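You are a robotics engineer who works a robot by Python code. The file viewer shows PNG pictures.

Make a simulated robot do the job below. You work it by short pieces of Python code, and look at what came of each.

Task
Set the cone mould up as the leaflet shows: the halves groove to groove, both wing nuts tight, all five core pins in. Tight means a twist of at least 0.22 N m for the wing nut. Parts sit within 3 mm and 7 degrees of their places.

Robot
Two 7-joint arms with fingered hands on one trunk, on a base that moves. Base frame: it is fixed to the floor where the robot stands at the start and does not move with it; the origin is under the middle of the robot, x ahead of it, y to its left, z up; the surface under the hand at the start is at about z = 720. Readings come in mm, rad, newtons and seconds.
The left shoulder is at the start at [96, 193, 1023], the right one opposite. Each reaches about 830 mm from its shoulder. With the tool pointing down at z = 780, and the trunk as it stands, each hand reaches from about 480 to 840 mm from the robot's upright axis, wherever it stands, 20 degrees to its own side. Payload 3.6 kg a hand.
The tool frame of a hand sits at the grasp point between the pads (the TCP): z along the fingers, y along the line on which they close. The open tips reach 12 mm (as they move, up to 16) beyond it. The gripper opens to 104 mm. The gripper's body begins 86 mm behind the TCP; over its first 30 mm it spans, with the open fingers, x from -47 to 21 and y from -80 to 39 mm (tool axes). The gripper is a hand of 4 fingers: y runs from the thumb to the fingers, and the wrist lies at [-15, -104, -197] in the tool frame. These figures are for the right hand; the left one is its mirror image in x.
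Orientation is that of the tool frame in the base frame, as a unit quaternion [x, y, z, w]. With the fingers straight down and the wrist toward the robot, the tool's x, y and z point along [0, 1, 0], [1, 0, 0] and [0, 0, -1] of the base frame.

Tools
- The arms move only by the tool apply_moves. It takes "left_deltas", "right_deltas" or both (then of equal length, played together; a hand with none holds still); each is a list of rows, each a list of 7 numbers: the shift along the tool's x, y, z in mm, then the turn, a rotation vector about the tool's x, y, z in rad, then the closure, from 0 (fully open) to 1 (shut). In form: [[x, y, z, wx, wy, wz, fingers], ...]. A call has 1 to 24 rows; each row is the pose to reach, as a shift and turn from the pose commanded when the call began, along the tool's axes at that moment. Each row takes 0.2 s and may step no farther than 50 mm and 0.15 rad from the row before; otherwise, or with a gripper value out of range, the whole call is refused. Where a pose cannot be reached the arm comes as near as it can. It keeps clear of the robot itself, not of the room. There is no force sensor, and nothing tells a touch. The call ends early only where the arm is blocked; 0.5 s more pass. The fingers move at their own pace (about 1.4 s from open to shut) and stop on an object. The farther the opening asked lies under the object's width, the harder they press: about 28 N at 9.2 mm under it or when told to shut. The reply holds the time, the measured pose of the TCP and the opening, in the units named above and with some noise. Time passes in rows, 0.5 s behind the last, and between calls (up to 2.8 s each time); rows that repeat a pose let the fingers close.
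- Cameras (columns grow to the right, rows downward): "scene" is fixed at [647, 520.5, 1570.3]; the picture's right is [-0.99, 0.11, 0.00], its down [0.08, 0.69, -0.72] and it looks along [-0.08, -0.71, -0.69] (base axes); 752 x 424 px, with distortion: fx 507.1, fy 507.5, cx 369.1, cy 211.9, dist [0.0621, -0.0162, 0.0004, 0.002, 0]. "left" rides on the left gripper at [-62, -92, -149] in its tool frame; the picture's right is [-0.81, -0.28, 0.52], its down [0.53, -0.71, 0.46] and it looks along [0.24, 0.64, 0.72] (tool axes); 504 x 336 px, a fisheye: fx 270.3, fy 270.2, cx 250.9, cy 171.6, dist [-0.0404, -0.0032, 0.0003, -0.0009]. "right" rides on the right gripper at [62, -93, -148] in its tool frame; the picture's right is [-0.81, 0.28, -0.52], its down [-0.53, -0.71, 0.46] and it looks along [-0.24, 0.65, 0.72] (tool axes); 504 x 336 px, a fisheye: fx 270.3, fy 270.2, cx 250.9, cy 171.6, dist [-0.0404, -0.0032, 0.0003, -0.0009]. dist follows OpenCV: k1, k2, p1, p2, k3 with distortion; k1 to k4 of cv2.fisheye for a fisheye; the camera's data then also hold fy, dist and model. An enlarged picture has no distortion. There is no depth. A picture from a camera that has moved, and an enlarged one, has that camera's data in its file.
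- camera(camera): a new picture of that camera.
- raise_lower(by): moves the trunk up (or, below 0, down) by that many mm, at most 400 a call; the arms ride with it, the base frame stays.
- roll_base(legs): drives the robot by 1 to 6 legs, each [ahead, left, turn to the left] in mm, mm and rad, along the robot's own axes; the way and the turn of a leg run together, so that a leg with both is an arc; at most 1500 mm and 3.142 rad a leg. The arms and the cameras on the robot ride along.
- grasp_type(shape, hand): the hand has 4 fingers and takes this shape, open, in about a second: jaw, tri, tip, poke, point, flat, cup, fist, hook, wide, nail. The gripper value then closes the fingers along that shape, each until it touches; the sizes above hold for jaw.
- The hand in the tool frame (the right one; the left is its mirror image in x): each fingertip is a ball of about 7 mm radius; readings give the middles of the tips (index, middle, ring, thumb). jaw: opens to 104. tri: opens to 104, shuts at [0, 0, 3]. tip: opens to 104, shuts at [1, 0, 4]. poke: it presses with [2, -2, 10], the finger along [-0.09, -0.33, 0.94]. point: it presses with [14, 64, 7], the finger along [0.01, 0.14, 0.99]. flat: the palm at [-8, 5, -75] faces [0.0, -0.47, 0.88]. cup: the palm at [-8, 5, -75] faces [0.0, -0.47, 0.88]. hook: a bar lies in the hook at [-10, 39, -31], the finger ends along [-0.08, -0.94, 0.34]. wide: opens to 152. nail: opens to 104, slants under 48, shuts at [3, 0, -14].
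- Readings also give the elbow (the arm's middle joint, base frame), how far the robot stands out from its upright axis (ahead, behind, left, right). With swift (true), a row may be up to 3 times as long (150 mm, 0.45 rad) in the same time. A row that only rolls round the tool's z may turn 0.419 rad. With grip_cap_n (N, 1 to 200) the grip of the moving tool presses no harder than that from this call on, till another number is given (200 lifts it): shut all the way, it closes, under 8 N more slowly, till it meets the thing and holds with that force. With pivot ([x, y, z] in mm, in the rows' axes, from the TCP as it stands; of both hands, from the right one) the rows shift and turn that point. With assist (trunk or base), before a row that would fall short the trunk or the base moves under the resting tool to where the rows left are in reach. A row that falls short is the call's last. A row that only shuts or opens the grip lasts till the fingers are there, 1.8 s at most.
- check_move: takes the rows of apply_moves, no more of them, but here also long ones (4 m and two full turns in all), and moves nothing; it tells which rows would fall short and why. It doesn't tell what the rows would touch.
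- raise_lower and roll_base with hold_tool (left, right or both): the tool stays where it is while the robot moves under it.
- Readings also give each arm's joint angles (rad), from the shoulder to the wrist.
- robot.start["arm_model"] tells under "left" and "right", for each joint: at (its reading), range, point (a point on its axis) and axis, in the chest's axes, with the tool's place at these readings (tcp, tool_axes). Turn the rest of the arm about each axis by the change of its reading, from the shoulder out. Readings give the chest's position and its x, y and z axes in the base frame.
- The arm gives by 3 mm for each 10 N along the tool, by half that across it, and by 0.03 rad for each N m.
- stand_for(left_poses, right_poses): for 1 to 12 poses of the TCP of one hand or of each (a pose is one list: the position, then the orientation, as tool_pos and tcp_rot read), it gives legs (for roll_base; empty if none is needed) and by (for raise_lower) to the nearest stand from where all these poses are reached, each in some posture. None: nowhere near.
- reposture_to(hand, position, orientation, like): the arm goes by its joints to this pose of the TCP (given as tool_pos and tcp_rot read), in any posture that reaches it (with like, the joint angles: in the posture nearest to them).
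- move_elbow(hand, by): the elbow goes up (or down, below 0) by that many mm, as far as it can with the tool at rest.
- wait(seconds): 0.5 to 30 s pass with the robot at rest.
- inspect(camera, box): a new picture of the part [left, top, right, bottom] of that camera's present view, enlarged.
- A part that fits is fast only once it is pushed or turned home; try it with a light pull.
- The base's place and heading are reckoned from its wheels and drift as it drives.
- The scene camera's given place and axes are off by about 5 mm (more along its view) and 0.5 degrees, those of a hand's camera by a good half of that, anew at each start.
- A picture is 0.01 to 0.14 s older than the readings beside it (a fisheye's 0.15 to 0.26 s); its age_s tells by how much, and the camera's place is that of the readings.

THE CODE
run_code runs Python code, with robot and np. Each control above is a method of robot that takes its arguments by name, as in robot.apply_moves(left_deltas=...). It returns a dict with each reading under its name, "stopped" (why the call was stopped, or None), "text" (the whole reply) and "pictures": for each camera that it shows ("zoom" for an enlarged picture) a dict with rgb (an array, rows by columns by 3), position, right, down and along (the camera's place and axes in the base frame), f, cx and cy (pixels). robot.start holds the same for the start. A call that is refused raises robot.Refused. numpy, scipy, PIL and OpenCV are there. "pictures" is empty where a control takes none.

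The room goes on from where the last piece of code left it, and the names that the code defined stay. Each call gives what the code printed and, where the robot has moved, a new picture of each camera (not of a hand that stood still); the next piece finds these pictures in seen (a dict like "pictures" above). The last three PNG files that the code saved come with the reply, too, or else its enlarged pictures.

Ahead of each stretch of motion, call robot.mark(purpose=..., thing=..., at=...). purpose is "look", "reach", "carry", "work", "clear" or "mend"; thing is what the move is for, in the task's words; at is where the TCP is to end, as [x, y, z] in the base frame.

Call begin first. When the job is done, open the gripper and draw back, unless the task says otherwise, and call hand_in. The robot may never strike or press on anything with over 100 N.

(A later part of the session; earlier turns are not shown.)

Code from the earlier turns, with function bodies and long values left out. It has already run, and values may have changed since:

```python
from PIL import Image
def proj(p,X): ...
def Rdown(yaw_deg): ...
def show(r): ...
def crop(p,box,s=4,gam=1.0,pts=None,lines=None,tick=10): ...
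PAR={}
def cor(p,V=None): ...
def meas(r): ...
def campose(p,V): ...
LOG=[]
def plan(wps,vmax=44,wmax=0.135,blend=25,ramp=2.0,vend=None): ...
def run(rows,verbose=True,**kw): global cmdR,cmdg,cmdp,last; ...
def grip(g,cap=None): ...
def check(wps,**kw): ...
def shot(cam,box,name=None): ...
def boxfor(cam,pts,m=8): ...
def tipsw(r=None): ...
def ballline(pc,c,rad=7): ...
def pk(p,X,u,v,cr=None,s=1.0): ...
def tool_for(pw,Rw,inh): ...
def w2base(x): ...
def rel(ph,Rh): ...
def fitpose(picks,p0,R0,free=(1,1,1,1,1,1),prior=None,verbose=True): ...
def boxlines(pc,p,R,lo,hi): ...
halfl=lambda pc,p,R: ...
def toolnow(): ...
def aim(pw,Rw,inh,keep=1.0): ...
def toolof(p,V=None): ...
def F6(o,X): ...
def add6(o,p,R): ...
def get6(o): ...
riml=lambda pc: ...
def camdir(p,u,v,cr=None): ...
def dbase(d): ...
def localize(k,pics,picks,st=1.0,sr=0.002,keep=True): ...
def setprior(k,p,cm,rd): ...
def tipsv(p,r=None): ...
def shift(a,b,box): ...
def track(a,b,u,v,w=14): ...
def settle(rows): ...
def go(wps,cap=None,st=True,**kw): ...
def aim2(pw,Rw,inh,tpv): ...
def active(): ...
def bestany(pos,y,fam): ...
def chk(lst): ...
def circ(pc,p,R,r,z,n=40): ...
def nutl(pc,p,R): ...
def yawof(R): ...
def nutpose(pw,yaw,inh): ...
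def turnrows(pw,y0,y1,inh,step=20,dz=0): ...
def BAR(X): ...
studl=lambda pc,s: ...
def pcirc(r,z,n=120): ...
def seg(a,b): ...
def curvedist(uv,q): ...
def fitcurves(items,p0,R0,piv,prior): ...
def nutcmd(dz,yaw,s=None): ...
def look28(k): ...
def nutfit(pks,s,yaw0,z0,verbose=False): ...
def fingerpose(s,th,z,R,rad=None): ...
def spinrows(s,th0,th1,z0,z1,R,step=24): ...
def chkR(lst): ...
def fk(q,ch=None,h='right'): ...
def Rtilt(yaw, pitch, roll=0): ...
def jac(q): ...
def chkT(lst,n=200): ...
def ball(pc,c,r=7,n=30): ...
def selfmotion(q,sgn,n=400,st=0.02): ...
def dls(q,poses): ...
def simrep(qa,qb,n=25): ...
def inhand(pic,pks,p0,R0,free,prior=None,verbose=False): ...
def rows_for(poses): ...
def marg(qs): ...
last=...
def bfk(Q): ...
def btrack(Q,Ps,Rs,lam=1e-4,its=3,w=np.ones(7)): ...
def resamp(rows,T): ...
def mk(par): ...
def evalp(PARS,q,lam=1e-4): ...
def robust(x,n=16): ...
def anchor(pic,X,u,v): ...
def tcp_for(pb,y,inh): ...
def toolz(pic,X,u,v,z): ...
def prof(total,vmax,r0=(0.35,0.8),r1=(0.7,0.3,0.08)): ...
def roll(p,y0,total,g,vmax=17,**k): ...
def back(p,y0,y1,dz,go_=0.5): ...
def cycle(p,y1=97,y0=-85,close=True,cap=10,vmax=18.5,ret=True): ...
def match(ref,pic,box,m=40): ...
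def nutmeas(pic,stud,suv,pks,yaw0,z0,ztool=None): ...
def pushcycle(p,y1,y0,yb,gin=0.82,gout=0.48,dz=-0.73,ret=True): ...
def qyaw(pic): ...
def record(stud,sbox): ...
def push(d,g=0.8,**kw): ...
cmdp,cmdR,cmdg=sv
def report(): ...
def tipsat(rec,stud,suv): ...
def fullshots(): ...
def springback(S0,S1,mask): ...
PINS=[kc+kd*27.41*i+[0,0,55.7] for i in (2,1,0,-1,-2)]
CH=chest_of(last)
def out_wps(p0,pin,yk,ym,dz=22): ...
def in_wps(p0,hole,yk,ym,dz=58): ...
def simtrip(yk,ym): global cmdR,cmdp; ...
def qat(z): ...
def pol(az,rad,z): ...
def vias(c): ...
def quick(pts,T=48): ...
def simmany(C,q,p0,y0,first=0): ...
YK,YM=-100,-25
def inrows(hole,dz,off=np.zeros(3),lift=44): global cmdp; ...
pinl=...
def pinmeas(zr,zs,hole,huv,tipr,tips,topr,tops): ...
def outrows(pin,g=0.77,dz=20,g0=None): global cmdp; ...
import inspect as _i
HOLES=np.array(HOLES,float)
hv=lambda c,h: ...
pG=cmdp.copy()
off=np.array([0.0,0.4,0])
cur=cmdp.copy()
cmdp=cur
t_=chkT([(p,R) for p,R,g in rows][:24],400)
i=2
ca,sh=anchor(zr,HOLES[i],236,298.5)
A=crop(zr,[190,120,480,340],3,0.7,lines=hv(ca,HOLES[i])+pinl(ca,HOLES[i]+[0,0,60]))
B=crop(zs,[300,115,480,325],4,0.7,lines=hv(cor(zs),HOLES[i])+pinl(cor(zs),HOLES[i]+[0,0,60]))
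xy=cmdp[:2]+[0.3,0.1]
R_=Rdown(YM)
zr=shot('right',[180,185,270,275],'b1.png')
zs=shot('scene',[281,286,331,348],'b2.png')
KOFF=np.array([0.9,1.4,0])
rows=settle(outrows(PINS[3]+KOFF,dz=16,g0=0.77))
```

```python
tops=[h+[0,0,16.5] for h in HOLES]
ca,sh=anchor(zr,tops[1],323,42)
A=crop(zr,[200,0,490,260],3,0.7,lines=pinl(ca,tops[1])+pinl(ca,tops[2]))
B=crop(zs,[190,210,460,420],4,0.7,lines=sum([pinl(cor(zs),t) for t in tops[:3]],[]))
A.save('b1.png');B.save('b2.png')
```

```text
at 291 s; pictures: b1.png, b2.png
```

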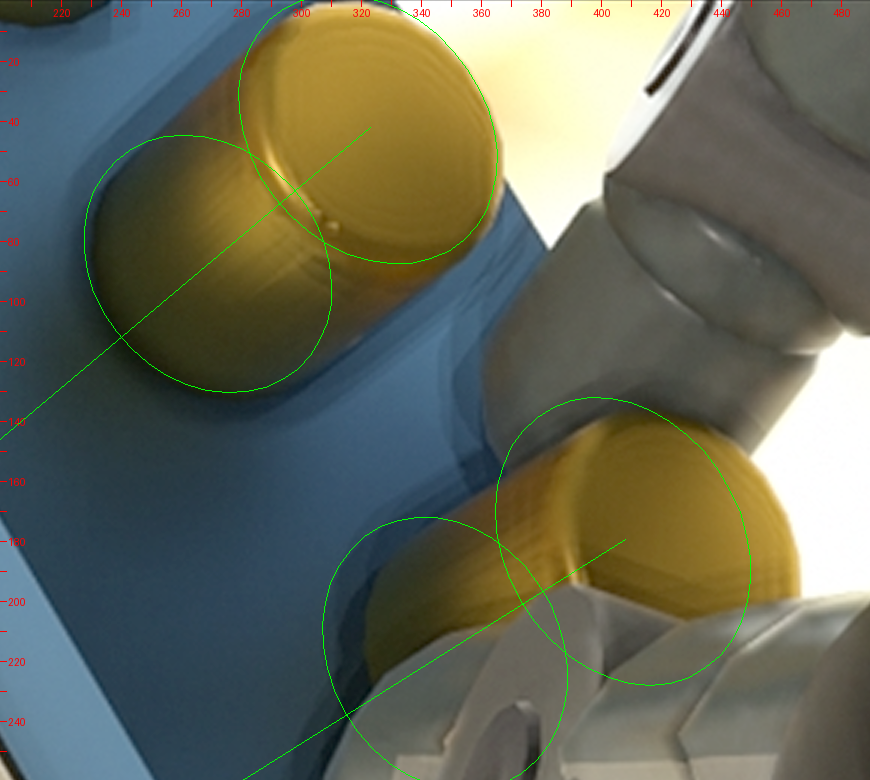

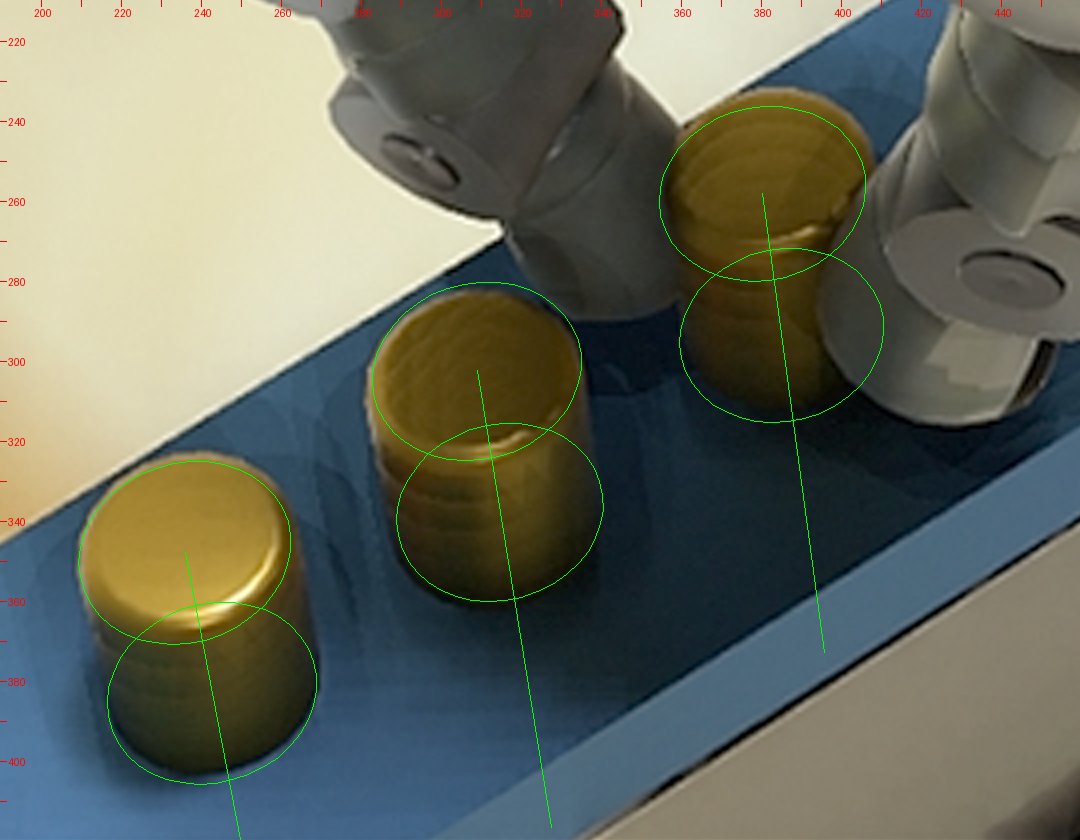

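```python
print([ (np.round(j['range'],2).tolist()) for j in robot.start['arm_model']['right']['joints']] if 'joints' in robot.start['arm_model']['right'] else robot.start['arm_model']['right'])
for L_ in LOG[-24:]:
    r_=L_[3];print(round(r_['time'],1),np.round(L_[0],1),round(yawof(L_[1])),np.round(r_['right_joint angles'],2).tolist(),r_['right_elbow'])
```

```text
{'at': [1.80938, 0.97965, -0.51295, 2.28673, -1.91375, 1.95861, -2.1951], 'range': [[-1.15192, 2.96706], [-0.40143, 2.56563], [-2.56563, 2.56563], [0.03491, 2.51327], [-2.86234, 2.86234], [-2.00713, 2.00713], [-3.00197, 3.00197]], 'point': [[20.0, -124.6, 0.0], [20.0, -192.6, 0.0], [70.7, -270.3, 12.3], [194.5, -443.7, 68.6], [190.5, -387.5, 147.1], [149.0, -240.4, 269.5], [201.8, -240.4, 254.2]], 'axis': [[0.0, -1.0, 0.0], [0.2363, 0.0, -0.9717], [0.5415, -0.8303, 0.1317], [-0.8189, -0.4856, 0.3059], [-0.212, 0.7513, 0.625], [-0.2268, 0.5843, -0.7792], [0.9602, 0.0001, -0.2794]], 'slides': [False, False, False, False, False, False, False], 'tcp': [350.7, -225.4, 174.1], 'tool_axes': [[-0.0002, 1.0, -0.0003], [0.801, 0.0003, 0.5987], [0.5987, -0.0002, -0.801]]}
233.3 [631.8 -39.4 805. ] -16 [2.15, 1.33, -2.08, 2.33, 0.54, -1.16, 1.61] [373.7, -247.0, 1110.7]
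237.4 [ 196.9 -413.2  800.7] -100 [1.8, 2.53, -2.04, 1.96, 0.71, -0.76, 1.74] [38.0, -151.3, 1182.9]
240.0 [ 197.6 -413.9  778.4] -100 [1.75, 2.45, -2.12, 1.92, 0.62, -0.7, 1.9] [58.9, -169.9, 1186.6]
245.1 [736.4  28.1 844.8] -25 [1.52, 0.87, -1.08, 2.01, 0.59, -1.63, 1.38] [464.0, -171.1, 1004.5]
246.3 [736.9  30.  831.8] -25 [1.49, 0.86, -1.09, 1.99, 0.56, -1.61, 1.39] [461.3, -165.8, 999.7]
247.6 [736.4  30.  799.6] -25 [1.43, 0.85, -1.11, 1.96, 0.5, -1.55, 1.41] [453.9, -165.6, 985.1]
248.8 [736.4  30.  794.6] -25 [1.43, 0.85, -1.11, 1.95, 0.49, -1.54, 1.41] [455.1, -164.4, 985.2]
249.9 [736.4  30.  801.5] -25 [1.44, 0.85, -1.1, 1.96, 0.5, -1.55, 1.4] [455.7, -165.0, 987.0]
251.4 [736.4  30.  789.9] -25 [1.42, 0.84, -1.11, 1.95, 0.48, -1.54, 1.41] [454.4, -164.1, 984.1]
252.8 [736.4  30.  800.7] -25 [1.43, 0.84, -1.1, 1.96, 0.5, -1.56, 1.4] [457.2, -164.0, 982.8]
254.4 [736.8  36.5 801. ] -25 [1.45, 0.84, -1.13, 1.96, 0.5, -1.56, 1.42] [460.2, -161.6, 986.7]
258.1 [768.3  45.2 805.2] 12 [1.5, 0.92, -1.13, 1.81, 0.81, -1.06, 0.7] [450.5, -182.5, 1008.9]
259.4 [768.3  45.2 805.2] -2 [1.48, 0.87, -1.11, 1.84, 0.65, -1.23, 0.98] [456.8, -171.8, 998.8]
260.4 [768.3  45.2 805.2] -2 [1.48, 0.87, -1.11, 1.84, 0.65, -1.23, 0.99] [456.2, -172.3, 998.8]
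265.3 [ 175.5 -430.   796.7] -100 [1.49, 2.39, -2.1, 1.86, 0.59, -0.48, 2.09] [94.6, -181.3, 1233.0]
267.7 [ 176.1 -428.9  778.4] -100 [1.56, 2.37, -2.15, 1.84, 0.54, -0.51, 2.11] [88.9, -185.9, 1215.2]
272.8 [719.2  14.6 844.8] -25 [1.34, 0.88, -0.87, 2.08, 0.53, -1.69, 1.3] [438.7, -176.0, 981.6]
274.6 [719.3  15.5 799.7] -25 [1.26, 0.87, -0.92, 2.02, 0.44, -1.58, 1.33] [430.1, -172.5, 965.1]
276.1 [719.3  15.5 799.7] -25 [1.26, 0.87, -0.92, 2.02, 0.45, -1.58, 1.33] [430.1, -172.5, 965.1]
281.0 [ 154.1 -444.5  796.7] -100 [1.39, 2.33, -2.14, 1.78, 0.48, -0.36, 2.28] [114.9, -192.9, 1240.2]
283.5 [ 153.2 -444.5  778.4] -100 [1.46, 2.31, -2.19, 1.75, 0.44, -0.38, 2.29] [111.0, -196.1, 1222.7]
284.6 [ 153.2 -444.5  796.4] -100 [1.39, 2.34, -2.14, 1.78, 0.48, -0.36, 2.28] [113.3, -191.4, 1239.6]
289.6 [699.7   2.4 844.8] -25 [-0.44, 2.35, 0.56, 2.15, 0.86, -1.05, 2.04] [479.3, -157.2, 1222.0]
291.3 [700.    2.5 800.2] -25 [-0.62, 2.34, 0.62, 2.1, 0.73, -1.07, 2.08] [492.6, -160.0, 1182.4]
at 291 s; pictures: none, as the robot has not moved
```

```python
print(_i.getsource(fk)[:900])
rows=settle(outrows(PINS[3]+KOFF,dz=16,g0=0.77))
q0=np.array(last['right_joint angles'])
print(fk(q0)[0],cmdp)
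Ps=np.array([r_[0] for r_ in rows])[None];Rs=np.array([r_[1] for r_ in rows])[None]
Q,E,EL=btrack(q0[None],Ps,Rs)
for k in range(len(rows)): print(k,np.round(Q[0,k],2).tolist(),round(E[0,k],3),np.round(EL[0,k]))
print(robot.check_move(right_deltas=rows_for(rows))['text'][:1500])
```

```text
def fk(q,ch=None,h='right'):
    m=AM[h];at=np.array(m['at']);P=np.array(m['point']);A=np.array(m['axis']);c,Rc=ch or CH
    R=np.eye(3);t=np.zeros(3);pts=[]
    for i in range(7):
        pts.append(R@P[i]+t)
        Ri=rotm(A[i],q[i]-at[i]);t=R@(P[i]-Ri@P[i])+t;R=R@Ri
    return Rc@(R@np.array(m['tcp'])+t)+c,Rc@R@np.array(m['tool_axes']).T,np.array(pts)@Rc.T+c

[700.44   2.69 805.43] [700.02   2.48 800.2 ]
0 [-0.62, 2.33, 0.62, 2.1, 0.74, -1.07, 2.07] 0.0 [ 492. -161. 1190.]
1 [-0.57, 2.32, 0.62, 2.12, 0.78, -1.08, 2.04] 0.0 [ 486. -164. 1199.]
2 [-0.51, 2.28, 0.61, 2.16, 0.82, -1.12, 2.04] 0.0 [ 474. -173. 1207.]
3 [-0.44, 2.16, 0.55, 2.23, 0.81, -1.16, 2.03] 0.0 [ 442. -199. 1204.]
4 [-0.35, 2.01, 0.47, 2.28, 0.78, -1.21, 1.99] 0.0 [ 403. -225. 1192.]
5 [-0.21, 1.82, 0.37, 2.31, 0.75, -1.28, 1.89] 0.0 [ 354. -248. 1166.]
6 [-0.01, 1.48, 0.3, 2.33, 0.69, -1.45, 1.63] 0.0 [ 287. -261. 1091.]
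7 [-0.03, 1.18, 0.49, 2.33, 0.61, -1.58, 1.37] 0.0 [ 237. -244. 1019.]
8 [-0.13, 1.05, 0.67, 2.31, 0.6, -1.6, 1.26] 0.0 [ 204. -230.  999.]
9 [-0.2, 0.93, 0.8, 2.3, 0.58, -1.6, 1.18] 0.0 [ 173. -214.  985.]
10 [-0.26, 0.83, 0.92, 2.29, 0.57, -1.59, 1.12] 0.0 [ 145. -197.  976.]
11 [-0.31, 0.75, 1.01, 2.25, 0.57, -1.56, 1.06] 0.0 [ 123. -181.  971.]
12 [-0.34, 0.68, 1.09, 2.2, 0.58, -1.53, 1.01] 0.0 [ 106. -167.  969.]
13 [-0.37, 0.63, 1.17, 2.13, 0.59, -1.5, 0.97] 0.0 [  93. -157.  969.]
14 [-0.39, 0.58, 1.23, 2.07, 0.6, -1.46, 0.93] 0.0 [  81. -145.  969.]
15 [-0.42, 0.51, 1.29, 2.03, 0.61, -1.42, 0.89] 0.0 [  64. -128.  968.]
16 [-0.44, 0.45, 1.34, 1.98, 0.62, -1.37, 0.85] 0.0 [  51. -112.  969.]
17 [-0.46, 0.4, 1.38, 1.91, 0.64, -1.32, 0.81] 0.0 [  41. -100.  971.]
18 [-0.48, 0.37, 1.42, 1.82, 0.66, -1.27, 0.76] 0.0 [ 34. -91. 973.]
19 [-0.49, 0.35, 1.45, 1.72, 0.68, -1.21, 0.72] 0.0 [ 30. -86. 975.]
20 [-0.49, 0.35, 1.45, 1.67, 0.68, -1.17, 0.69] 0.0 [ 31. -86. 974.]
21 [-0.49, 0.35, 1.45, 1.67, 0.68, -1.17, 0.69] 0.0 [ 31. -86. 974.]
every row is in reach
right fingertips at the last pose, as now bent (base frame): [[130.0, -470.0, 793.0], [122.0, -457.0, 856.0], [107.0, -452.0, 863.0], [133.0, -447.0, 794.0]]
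at 291 s; pictures: scene
```

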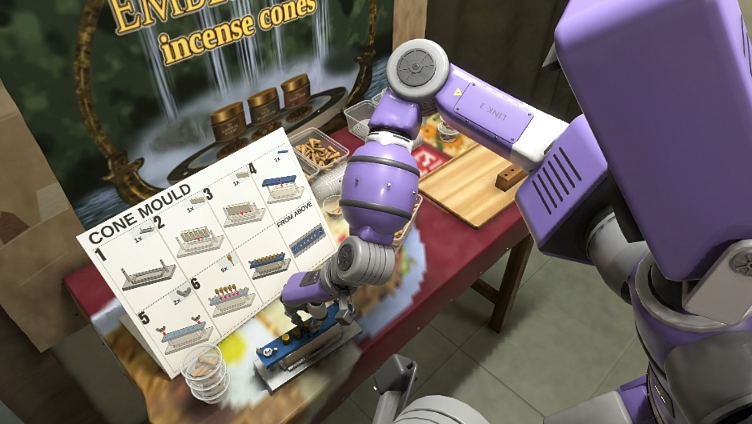

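```python
prev=None
for L_ in LOG:
    r_=L_[3]
    if prev is None or np.linalg.norm(L_[0]-prev)>100 or r_['stopped']:
        print(round(r_['time'],1),np.round(L_[0]),round(yawof(L_[1])),np.round(r_['right_joint angles'],2).tolist(),r_['right_elbow'],r_['stopped'],np.round(np.linalg.norm(meas(r_)[0]-L_[0]),1))
    prev=L_[0]
def predict(q0,rows,pr=True):
    Ps=np.array([r_[0] for r_ in rows])[None];Rs=np.array([r_[1] for r_ in rows])[None]
    Q,E,EL=btrack(np.array(q0,float)[None],Ps,Rs)
    if pr:
        for k in range(0,len(rows)): print(k,np.round(Q[0,k],2).tolist(),round(E[0,k],3),np.round(EL[0,k]))
    return Q[0],E[0],EL[0]
sv=(cmdp.copy(),cmdR.copy())
cmdp=PINS[3]+[0,0,-2.3];cmdR=Rdown(YK)
rin=inrows(HOLES[3],59)
cmdp,cmdR=sv
_=predict(Q[0,-1],rin)
print(CH[0],last['chest position'])
```

```text
12.2 [ 299. -494.  759.] -53 [-0.23, 0.61, 1.32, 1.38, 1.03, -1.04, -0.2] [110.8, -153.7, 943.2] None 1.5
18.7 [706.  -2. 791.] -59 [1.56, 0.82, -1.29, 1.92, 0.6, -1.87, 1.99] [474.1, -157.5, 1000.7] None 1.2
27.0 [ 347. -395.  792.] -129 [1.34, 2.0, -1.58, 1.89, 1.09, -1.22, 2.44] [200.7, -244.4, 1190.3] None 2.7
35.7 [693.  15. 791.] -55 [1.79, 0.83, -1.61, 2.0, 0.69, -1.79, 2.15] [491.8, -157.5, 1042.6] None 2.6
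46.5 [ 240. -481.  761.] -55 [1.62, 2.18, -2.25, 1.44, 0.85, 0.17, 1.22] [123.9, -217.9, 1176.8] None 2.2
55.4 [702.   1. 821.] -55 [1.86, 0.87, -1.58, 2.0, 0.76, -1.79, 2.09] [489.8, -168.5, 1062.8] None 1.7
69.3 [ 235. -379.  777.] -43 [1.65, 2.46, -2.2, 1.83, 0.7, 0.09, 1.02] [64.1, -170.0, 1203.5] None 1.8
79.6 [639. -41. 799.] 125 [1.34, 0.93, -0.77, 1.41, -1.33, 1.81, 1.36] [435.0, -185.2, 989.4] None 2.2
112.7 [ 273. -320.  777.] -38 [-0.22, 0.11, 1.46, 2.06, -2.06, 1.31, 2.78] [60.1, -16.8, 896.2] None 1.1
121.5 [615. -50. 880.] 50 [-0.06, 1.55, 0.48, 2.11, -1.4, 0.87, 2.71] [300.0, -259.5, 1109.4] None 0.9
126.7 [770.  46. 845.] 30 [1.96, 1.0, -1.59, 1.75, 1.26, -0.81, 0.33] [461.1, -196.8, 1085.7] None 1.6
184.2 [632. -39. 807.] 90 [2.08, 1.27, -1.88, 1.71, 2.19, -1.02, -1.42] [391.1, -237.4, 1102.7] None 1.2
216.2 [765.  48. 805.] 114 [1.94, 0.59, -1.64, 0.87, 2.21, -1.46, -1.81] [546.0, -94.7, 1069.2] None 1.6
230.4 [632. -39. 805.] 20 [2.27, 1.49, -2.15, 2.21, 0.9, -0.66, 0.68] [324.4, -261.7, 1109.9] None 1.6
237.4 [ 197. -413.  801.] -100 [1.8, 2.53, -2.04, 1.96, 0.71, -0.76, 1.74] [38.0, -151.3, 1182.9] None 2.1
245.1 [736.  28. 845.] -25 [1.52, 0.87, -1.08, 2.01, 0.59, -1.63, 1.38] [464.0, -171.1, 1004.5] None 0.1
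265.3 [ 175. -430.  797.] -100 [1.49, 2.39, -2.1, 1.86, 0.59, -0.48, 2.09] [94.6, -181.3, 1233.0] None 0.7
272.8 [719.  15. 845.] -25 [1.34, 0.88, -0.87, 2.08, 0.53, -1.69, 1.3] [438.7, -176.0, 981.6] None 1.7
281.0 [ 154. -444.  797.] -100 [1.39, 2.33, -2.14, 1.78, 0.48, -0.36, 2.28] [114.9, -192.9, 1240.2] None 1.6
289.6 [700.   2. 845.] -25 [-0.44, 2.35, 0.56, 2.15, 0.86, -1.05, 2.04] [479.3, -157.2, 1222.0] None 2.2
0 [-0.47, 0.35, 1.43, 1.64, 0.66, -1.14, 0.69] 0.0 [ 34. -85. 969.]
1 [-0.48, 0.35, 1.45, 1.66, 0.68, -1.16, 0.69] 0.0 [ 31. -86. 974.]
2 [-0.5, 0.36, 1.47, 1.68, 0.7, -1.19, 0.69] 0.0 [ 29. -88. 980.]
3 [-0.53, 0.37, 1.51, 1.71, 0.73, -1.24, 0.69] 0.0 [ 25. -90. 988.]
4 [-0.55, 0.37, 1.52, 1.83, 0.74, -1.31, 0.74] 0.0 [ 24. -93. 992.]
5 [-0.53, 0.41, 1.48, 1.92, 0.72, -1.35, 0.79] 0.0 [  31. -101.  989.]
6 [-0.51, 0.45, 1.43, 1.99, 0.7, -1.4, 0.84] 0.0 [  41. -113.  987.]
7 [-0.49, 0.51, 1.37, 2.04, 0.68, -1.44, 0.89] 0.0 [  53. -128.  985.]
8 [-0.46, 0.58, 1.31, 2.08, 0.66, -1.47, 0.94] 0.0 [  70. -146.  984.]
9 [-0.43, 0.65, 1.25, 2.12, 0.65, -1.51, 0.98] 0.0 [  86. -162.  985.]
10 [-0.41, 0.7, 1.19, 2.19, 0.65, -1.54, 1.02] 0.0 [  98. -172.  986.]
11 [-0.39, 0.76, 1.12, 2.25, 0.65, -1.57, 1.07] 0.0 [ 114. -185.  988.]
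12 [-0.35, 0.85, 1.04, 2.29, 0.65, -1.6, 1.13] 0.0 [ 135. -201.  993.]
13 [-0.31, 0.95, 0.95, 2.32, 0.66, -1.61, 1.19] 0.0 [ 161. -217. 1002.]
14 [-0.25, 1.07, 0.84, 2.32, 0.67, -1.61, 1.27] 0.0 [ 193. -234. 1017.]
15 [-0.2, 1.19, 0.73, 2.34, 0.69, -1.59, 1.35] 0.0 [ 223. -247. 1036.]
16 [-0.16, 1.35, 0.59, 2.36, 0.72, -1.53, 1.47] 0.0 [ 257. -257. 1065.]
17 [-0.12, 1.58, 0.45, 2.37, 0.76, -1.42, 1.63] 0.0 [ 304. -261. 1117.]
18 [-0.18, 1.86, 0.4, 2.35, 0.8, -1.26, 1.82] 0.0 [ 359. -245. 1178.]
19 [-0.29, 2.04, 0.47, 2.32, 0.82, -1.17, 1.9] 0.0 [ 405. -220. 1206.]
20 [-0.4, 2.19, 0.55, 2.25, 0.81, -1.11, 1.97] 0.0 [ 445. -193. 1214.]
21 [-0.46, 2.25, 0.58, 2.22, 0.8, -1.1, 2.0] 0.0 [ 462. -181. 1212.]
[ 252.6  243.1 1132. ] [253.2, 242.9, 1128.9]
at 291 s; pictures: none, as the robot has not moved
```

```python
robot.mark(purpose='clear',thing='core pin 3',at=cmdp.tolist())
run([(cmdp.copy(),cmdR,0.77)])
rows=settle(outrows(PINS[3]+KOFF,dz=16,g0=0.77))
robot.mark(purpose='reach',thing='core pin 4',at=(PINS[3]+KOFF+[0,0,-2.3]).tolist())
run(rows)
zr=shot('right',[205,180,285,260])
zh=shot('scene',[280,305,330,352],'b3.png')
pu=proj(cor(zr),[PINS[3]])[0];print(pu)
crop(zr,[100,160,440,400],3,0.7,lines=pinl(cor(zr),PINS[3])+pinl(cor(zr),PINS[4])).save('b1.png')
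print(toolof(zr,PAR)[0]-cmdp)
zk=shot('scene',[488,143,548,196],'b2.png')
```

```text
t 292.8 pos [699.9   3.2 801.2] err [-0.12  0.72  1.  ] rot err [-0.0017, -0.0011, -0.0028] open 25.0 g 0.77
  tips [[-0.2, 19.2, 3.9], [-8.6, -4.2, -48.8], [-24.9, -6.3, -55.9], [0.5, -19.8, 2.4]] q [-0.625, 2.339, 0.623, 2.103, 0.726, -1.073, 2.087] elbow [495.1, -159.4, 1185.1] chest z 1128.9
t 297.5 pos [ 131.3 -462.1  795.4] err [-0.04 -1.86 -1.3 ] rot err [-0.0002, -0.002, 0.0023] open 25.0 g 0.77
  tips [[-0.2, 19.2, 3.9], [-7.4, -4.0, -48.5], [-24.9, -6.3, -55.9], [0.5, -19.8, 2.4]] q [-0.55, 0.356, 1.414, 1.665, 0.717, -1.122, 0.738] elbow [24.0, -86.3, 992.2] chest z 1130.7
[225.53 285.33]
[-2.87 -2.07 -0.58]
at 297 s; pictures: scene, right, b3.png, b1.png, b2.png
```

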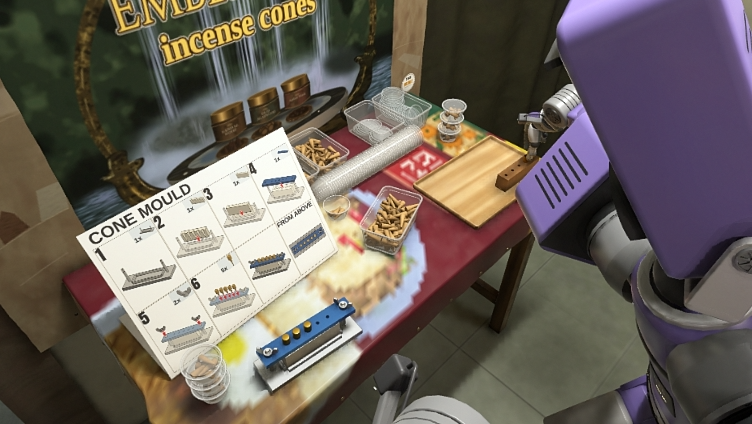

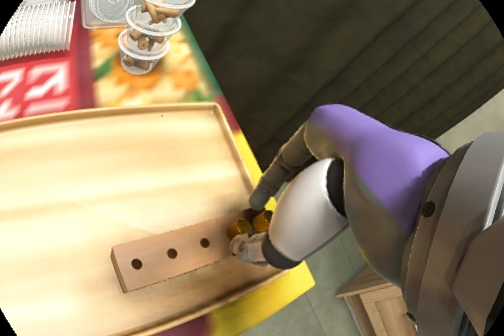

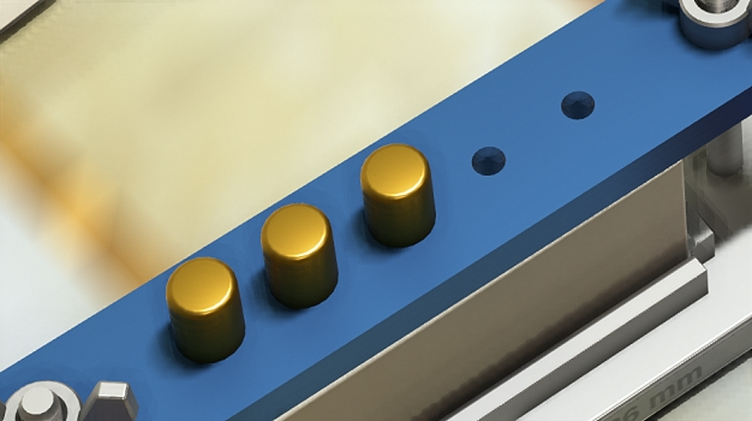

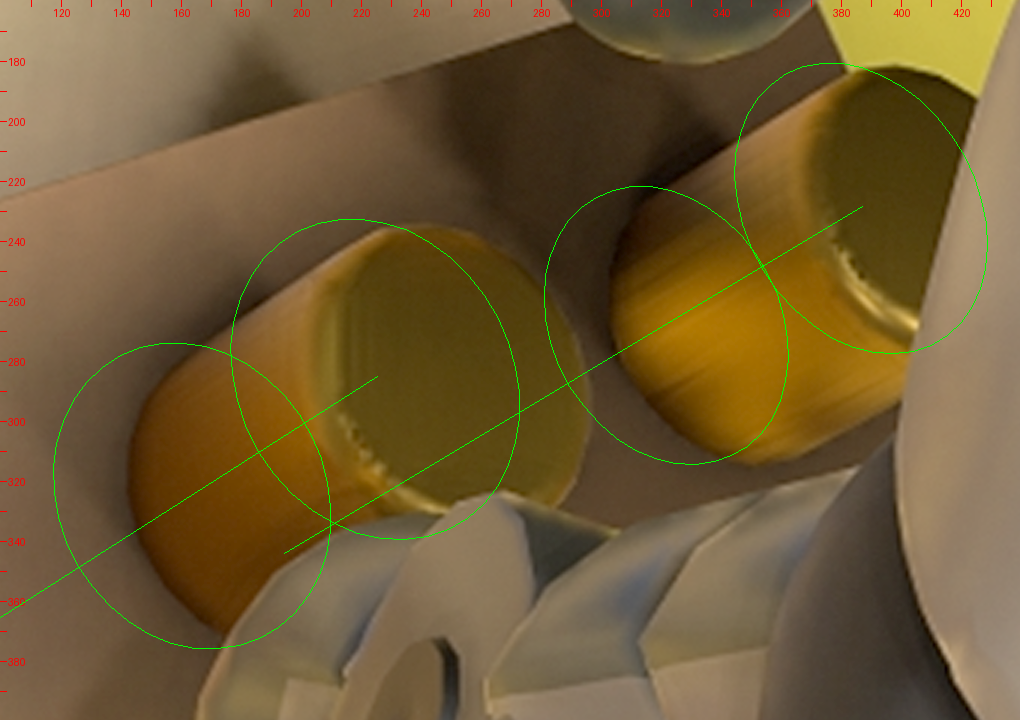

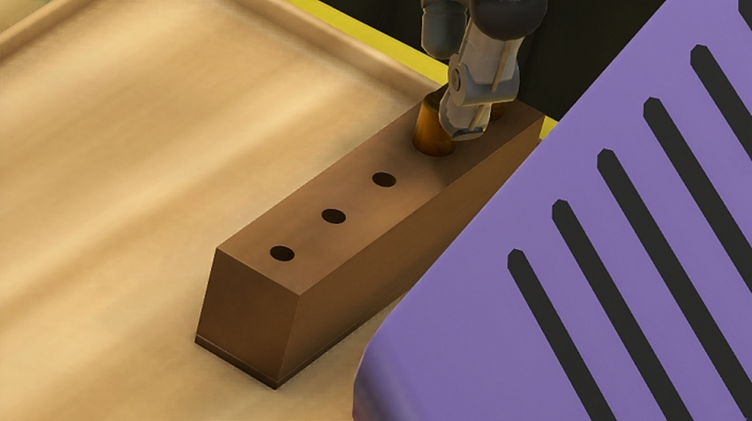

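```python
for z in (796.7,795.7):
    tp,tR=toolz(zr,PINS[3],249.5,287,z);e=tR.T@(PINS[3]-tp);d=tR@np.r_[e[:2]-[-1.1,0.05],0];print(z,tp-PINS[3],e,'move',d)
```

```text
796.7 [ 1.59  0.56 16.  ] [-1.52  0.79 16.  ] move [-0.54 -0.66  0.  ]
795.7 [ 1.1   0.05 15.  ] [-1.12  0.21 15.  ] move [-0.05 -0.15  0.  ]
at 297 s; pictures: none, as the robot has not moved
```

```python
tg=np.array([cmdp[0]-0.1,cmdp[1]-0.1,778.6]);print(tg-PINS[3])
robot.mark(purpose='reach',thing='core pin 4',at=tg.tolist())
rows=plan([(tg,YK,0.77)],vmax=14)+[(tg,Rdown(YK),1.0)]
run(rows,grip_cap_n=8)
zr=shot('right',[205,180,285,260],'b1.png')
rows=settle(inrows(HOLES[3],59,off=np.array([0.3,0.8,0])))
print(len(rows),chkT([(p,R) for p,R,g in rows][:24],400))
_=predict(last['right_joint angles'],rows)
```

```text
[ 0.8  1.3 -2.1]
t 299.8 pos [ 130.6 -459.2  778.3] err [-0.64  1.14 -0.3 ] rot err [-0.002, 0.0002, 0.0023] open 11.4 g 1.0
  tips [[1.0, 11.9, 4.7], [-7.6, -3.1, -52.9], [-24.7, -6.3, -60.5], [-0.6, -11.9, 2.0]] q [-0.522, 0.349, 1.381, 1.648, 0.686, -1.091, 0.742] elbow [25.2, -87.7, 979.6] chest z 1130.7
23 every row is in reach
0 [-0.53, 0.36, 1.39, 1.65, 0.69, -1.1, 0.74] 0.0 [ 26. -87. 983.]
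1 [-0.55, 0.36, 1.41, 1.67, 0.71, -1.13, 0.74] 0.0 [ 24. -88. 988.]
2 [-0.57, 0.36, 1.44, 1.68, 0.73, -1.15, 0.74] 0.0 [ 21. -89. 995.]
3 [-0.6, 0.37, 1.48, 1.72, 0.76, -1.2, 0.75] 0.0 [  17.  -91. 1004.]
4 [-0.62, 0.38, 1.49, 1.84, 0.77, -1.26, 0.79] 0.0 [  17.  -93. 1009.]
5 [-0.6, 0.41, 1.45, 1.92, 0.75, -1.31, 0.84] 0.0 [  23. -103. 1006.]
6 [-0.58, 0.46, 1.41, 1.99, 0.73, -1.35, 0.89] 0.0 [  33. -116. 1004.]
7 [-0.56, 0.52, 1.36, 2.04, 0.71, -1.39, 0.94] 0.0 [  46. -132. 1002.]
8 [-0.53, 0.6, 1.31, 2.08, 0.69, -1.43, 0.99] 0.0 [  63. -151. 1002.]
9 [-0.51, 0.67, 1.26, 2.12, 0.68, -1.46, 1.04] 0.0 [  80. -167. 1003.]
10 [-0.49, 0.72, 1.2, 2.19, 0.68, -1.5, 1.08] 0.0 [  92. -178. 1004.]
11 [-0.47, 0.79, 1.14, 2.25, 0.67, -1.53, 1.13] 0.0 [ 109. -192. 1006.]
12 [-0.44, 0.88, 1.07, 2.29, 0.67, -1.55, 1.19] 0.0 [ 131. -207. 1011.]
13 [-0.4, 0.99, 0.99, 2.32, 0.68, -1.57, 1.25] 0.0 [ 159. -224. 1020.]
14 [-0.36, 1.11, 0.9, 2.32, 0.7, -1.57, 1.32] 0.0 [ 192. -240. 1035.]
15 [-0.32, 1.24, 0.8, 2.34, 0.72, -1.55, 1.4] 0.0 [ 224. -252. 1053.]
16 [-0.3, 1.39, 0.7, 2.37, 0.73, -1.5, 1.51] 0.0 [ 260. -260. 1080.]
17 [-0.29, 1.58, 0.61, 2.37, 0.76, -1.42, 1.64] 0.0 [ 304. -261. 1117.]
18 [-0.33, 1.79, 0.58, 2.35, 0.79, -1.32, 1.76] 0.0 [ 354. -250. 1157.]
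19 [-0.39, 1.98, 0.61, 2.32, 0.81, -1.24, 1.84] 0.0 [ 399. -229. 1184.]
20 [-0.48, 2.13, 0.66, 2.25, 0.81, -1.18, 1.91] 0.0 [ 440. -203. 1195.]
21 [-0.53, 2.19, 0.68, 2.22, 0.79, -1.16, 1.94] 0.0 [ 456. -192. 1193.]
22 [-0.53, 2.19, 0.68, 2.22, 0.79, -1.16, 1.94] 0.0 [ 457. -192. 1193.]
at 300 s; pictures: scene, right, b1.png
```

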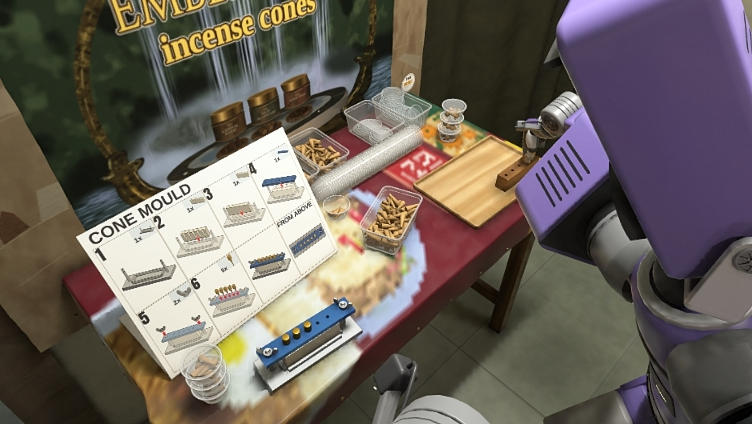

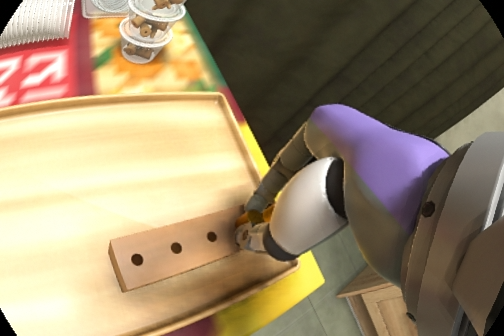

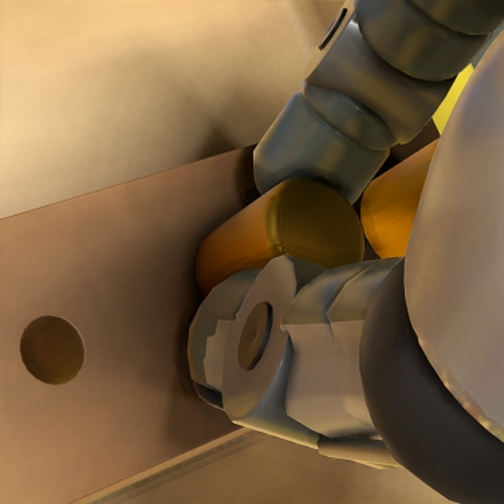

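```python
off=np.array([-0.1,1.5,0])
rows=settle(inrows(HOLES[3],59,off=off))
robot.mark(purpose='carry',thing='core pin 4',at=(HOLES[3]+off+[0,0,14]).tolist())
run(rows)
zr=shot('right',[180,185,270,275])
zs=shot('scene',[287,282,337,344])
print(proj(cor(zr),HOLES),proj(cor(zs),HOLES))
i=3
crop(zr,[190,120,480,340],3,0.7,lines=hv(cor(zr),HOLES[i])).save('b1.png')
crop(zs,[325,100,505,310],4,0.7,lines=hv(cor(zs),HOLES[i])+pinl(cor(zs),HOLES[i]+[0,0,60.5])).save('b2.png')
```

```text
t 304.9 pos [682.   -8.3 846.2] err [ 1.15 -0.19  1.4 ] rot err [0.0, 0.0, 0.0016] open 10.8 g 1
  tips [[1.0, 11.9, 4.7], [-8.2, -1.7, -59.0], [-25.9, -4.9, -64.5], [1.1, -10.5, 2.9]] q [-0.595, 2.145, 0.768, 2.217, 0.791, -1.199, 1.892] elbow [450.0, -199.3, 1180.2] chest z 1130.6
[[ 31.19 -32.33]
 [ 93.18  74.66]
 [156.96 184.72]
 [222.38 298.33]
 [289.51 415.11]] [[202.04 410.02]
 [274.04 364.81]
 [344.48 320.58]
 [413.64 277.4 ]
 [481.2  235.29]]
at 305 s; pictures: scene, right, b1.png, b2.png
```

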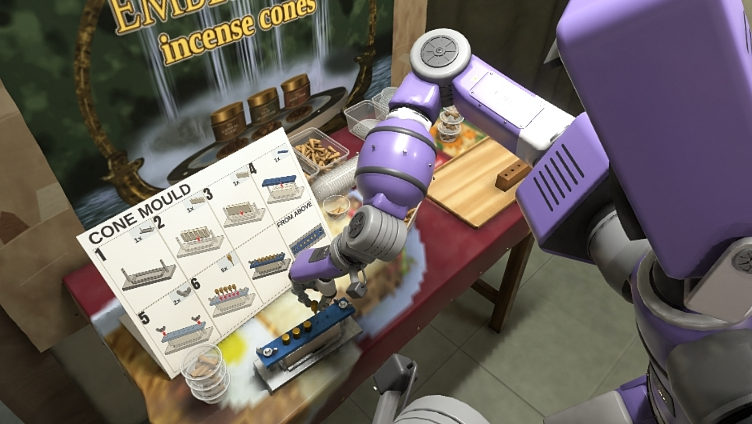

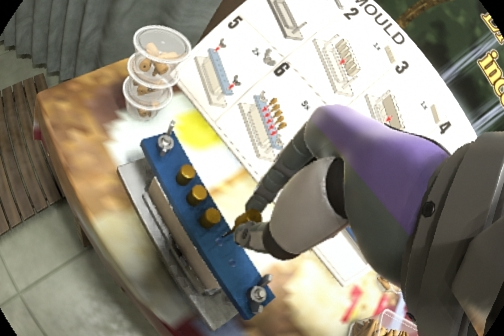

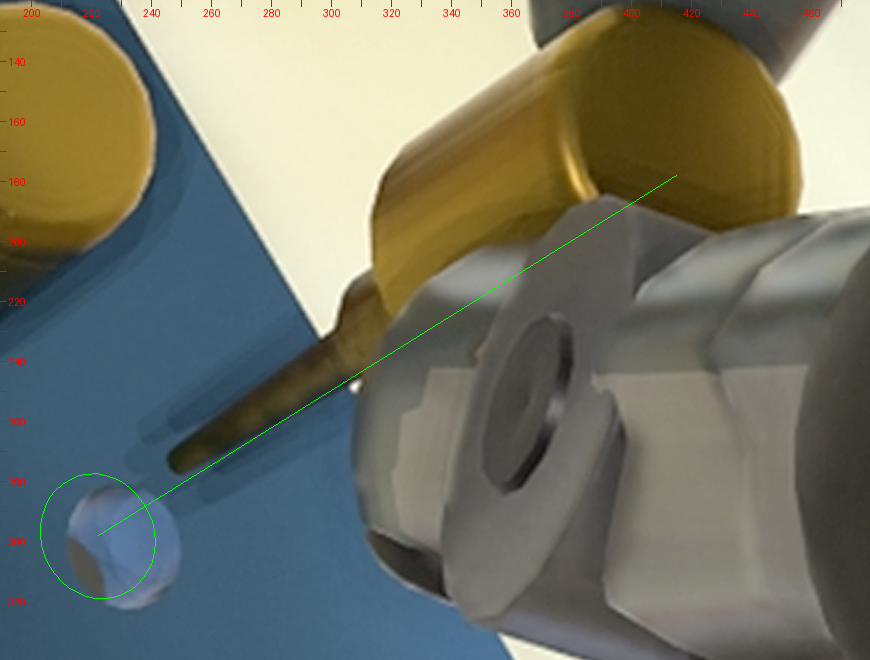

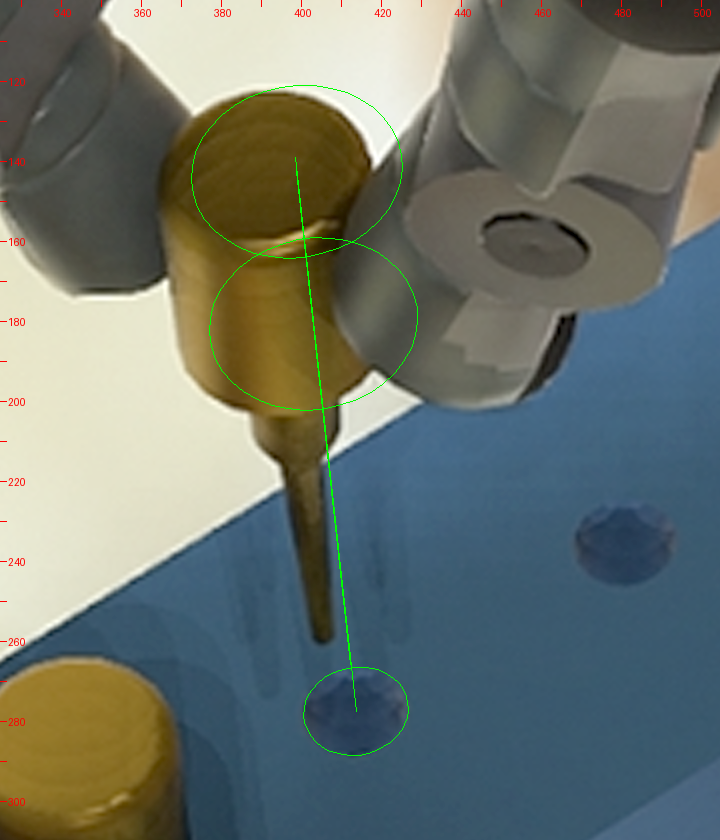

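```python
T,H_,tp=pinmeas(zr,zs,HOLES[3],(230.5,302),(249.3,273.3),(405,258.3),(413,168),(391,143))
```

```text
tip-hole [ 1.54  1.99 11.85] [0.1, 0.1] top-hole [ 1.87  1.63 62.32] [0.3, 0.3] length 50.5 
 tool-cmd [ 0.64 -0.58  0.6 ] tip in tool [ 1.35  0.47 47.76] top in tool [ 1.21  0.91 -2.71]
at 305 s; pictures: none, as the robot has not moved
```

```python
xy=cmdp[:2]+[-1.6,-1.1]
robot.mark(purpose='carry',thing='core pin 4',at=[xy[0],xy[1],799.6])
R_=Rdown(YM)
run([(np.r_[xy,z],R_,1.0) for z in (841,834,826,817,809,803.5,800.5,799.6)])
zr=shot('right',[180,185,270,275],'b1.png')
zs=shot('scene',[287,282,337,344])
crop(zs,[230,190,500,400],4,0.7,lines=sum([pinl(cor(zs),t) for t in tops[1:4]],[])).save('b2.png')
KOFF=np.array([0.8,1.3,0])
rows=settle(outrows(PINS[4]+KOFF,dz=16,g0=0.77))
print(len(rows),chkT([(p,R) for p,R,g in rows][:24],600))
Q,E,EL=predict(last['right_joint angles'],rows,False);print(Q[-1],E.max(),EL[-1])
```

```text
t 306.6 pos [679.3  -8.9 799.4] err [ 0.05  0.31 -0.2 ] rot err [0.0, 0.0, 0.0016] open 10.7 g 1.0
  tips [[1.0, 11.9, 4.7], [-8.2, -1.7, -59.0], [-25.9, -4.9, -64.5], [1.1, -10.5, 2.9]] q [-0.721, 2.182, 0.742, 2.169, 0.66, -1.157, 1.988] elbow [464.8, -190.5, 1156.6] chest z 1130.6
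23 every row is in reach
[-0.62  0.39  1.4   1.56  0.8  -1.04  0.71] 1.384027513960963e-07 [  19.04  -97.56 1009.08]
at 307 s; pictures: scene, right, b1.png, b2.png
```

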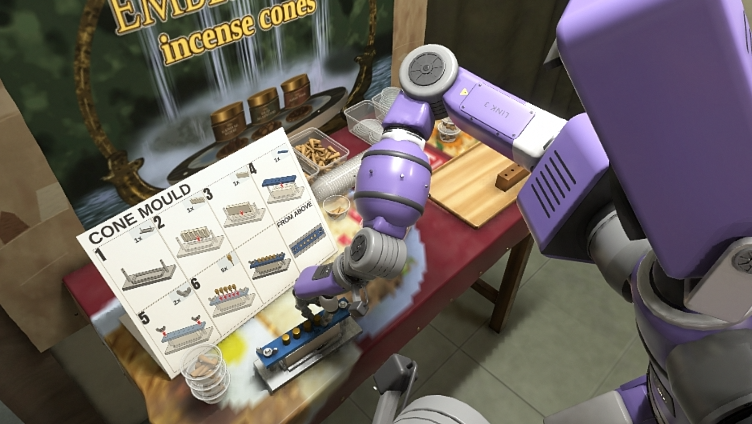

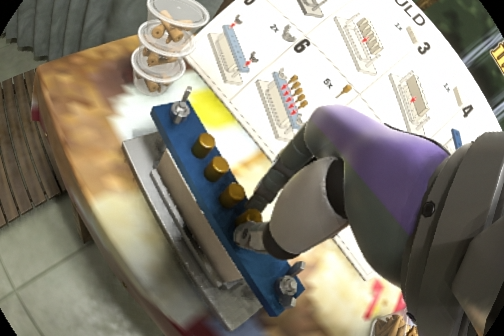

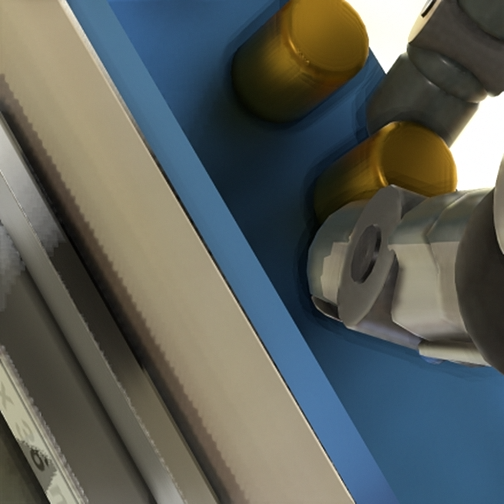

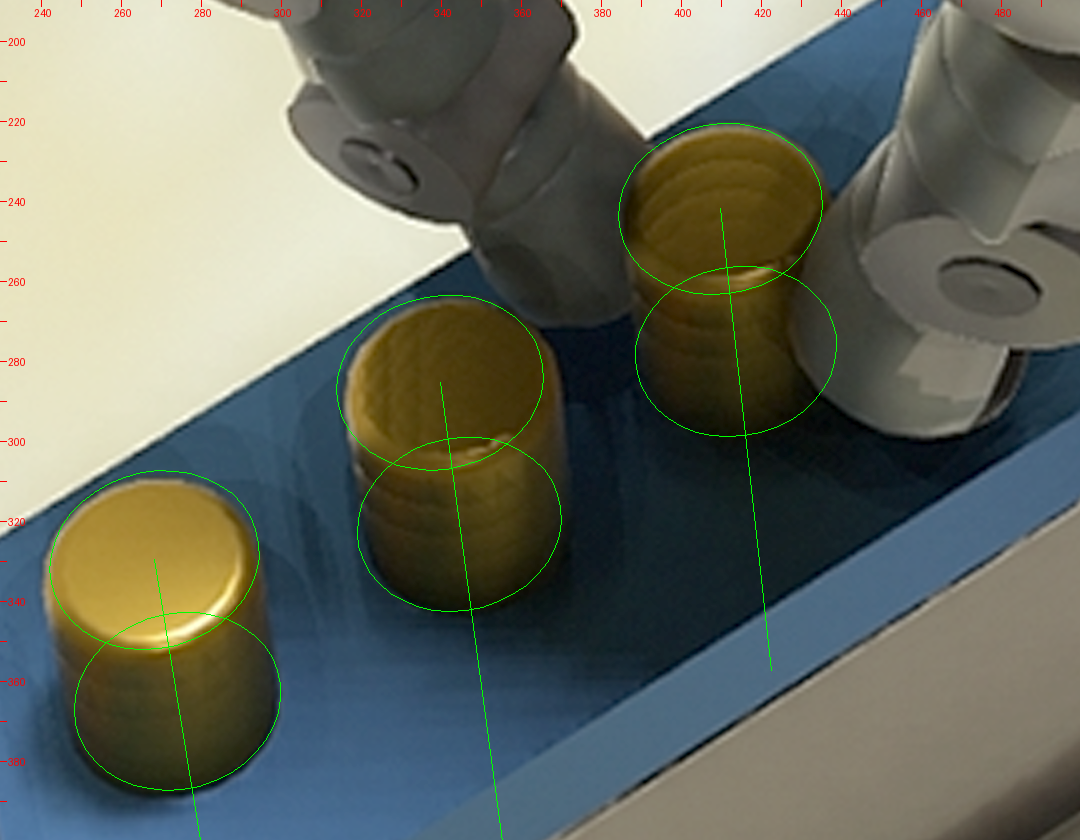

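```python
robot.mark(purpose='clear',thing='core pin 4',at=cmdp.tolist())
run([(cmdp.copy(),cmdR,0.77)])
rows=settle(outrows(PINS[4]+KOFF,dz=16,g0=0.77))
robot.mark(purpose='reach',thing='core pin 5',at=(PINS[4]+KOFF+[0,0,-2.3]).tolist())
run(rows)
zr=shot('right',[205,180,285,260])
zh=shot('scene',[280,305,330,352],'b3.png')
pu=proj(cor(zr),[PINS[4]])[0];print(pu)
crop(zr,[100,160,440,400],3,0.7,lines=pinl(cor(zr),PINS[4])).save('b1.png')
print(toolof(zr,PAR)[0]-cmdp)
```

```text
t 308.1 pos [679.1  -8.9 799.5] err [-0.15  0.31 -0.1 ] rot err [0.0, 0.0, 0.0016] open 24.9 g 0.77
  tips [[-0.5, 19.0, 3.8], [-9.6, -4.5, -48.7], [-25.1, -6.7, -56.2], [0.1, -19.2, 2.4]] q [-0.721, 2.182, 0.742, 2.171, 0.66, -1.159, 1.988] elbow [464.8, -190.5, 1156.6] chest z 1130.6
t 313.1 pos [ 109.5 -477.6  795.9] err [ 0.41 -1.12 -0.8 ] rot err [0.0002, 0.002, -0.0037] open 25.0 g 0.77
  tips [[-0.5, 19.0, 3.8], [-9.0, -4.1, -48.1], [-25.1, -6.7, -56.2], [0.1, -19.2, 2.4]] q [-0.649, 0.398, 1.388, 1.56, 0.813, -1.023, 0.737] elbow [16.9, -99.4, 1012.5] chest z 1130.2
[224.92 294.86]
[-2.35 -2.98 -0.1 ]
at 313 s; pictures: scene, right, b3.png, b1.png
```

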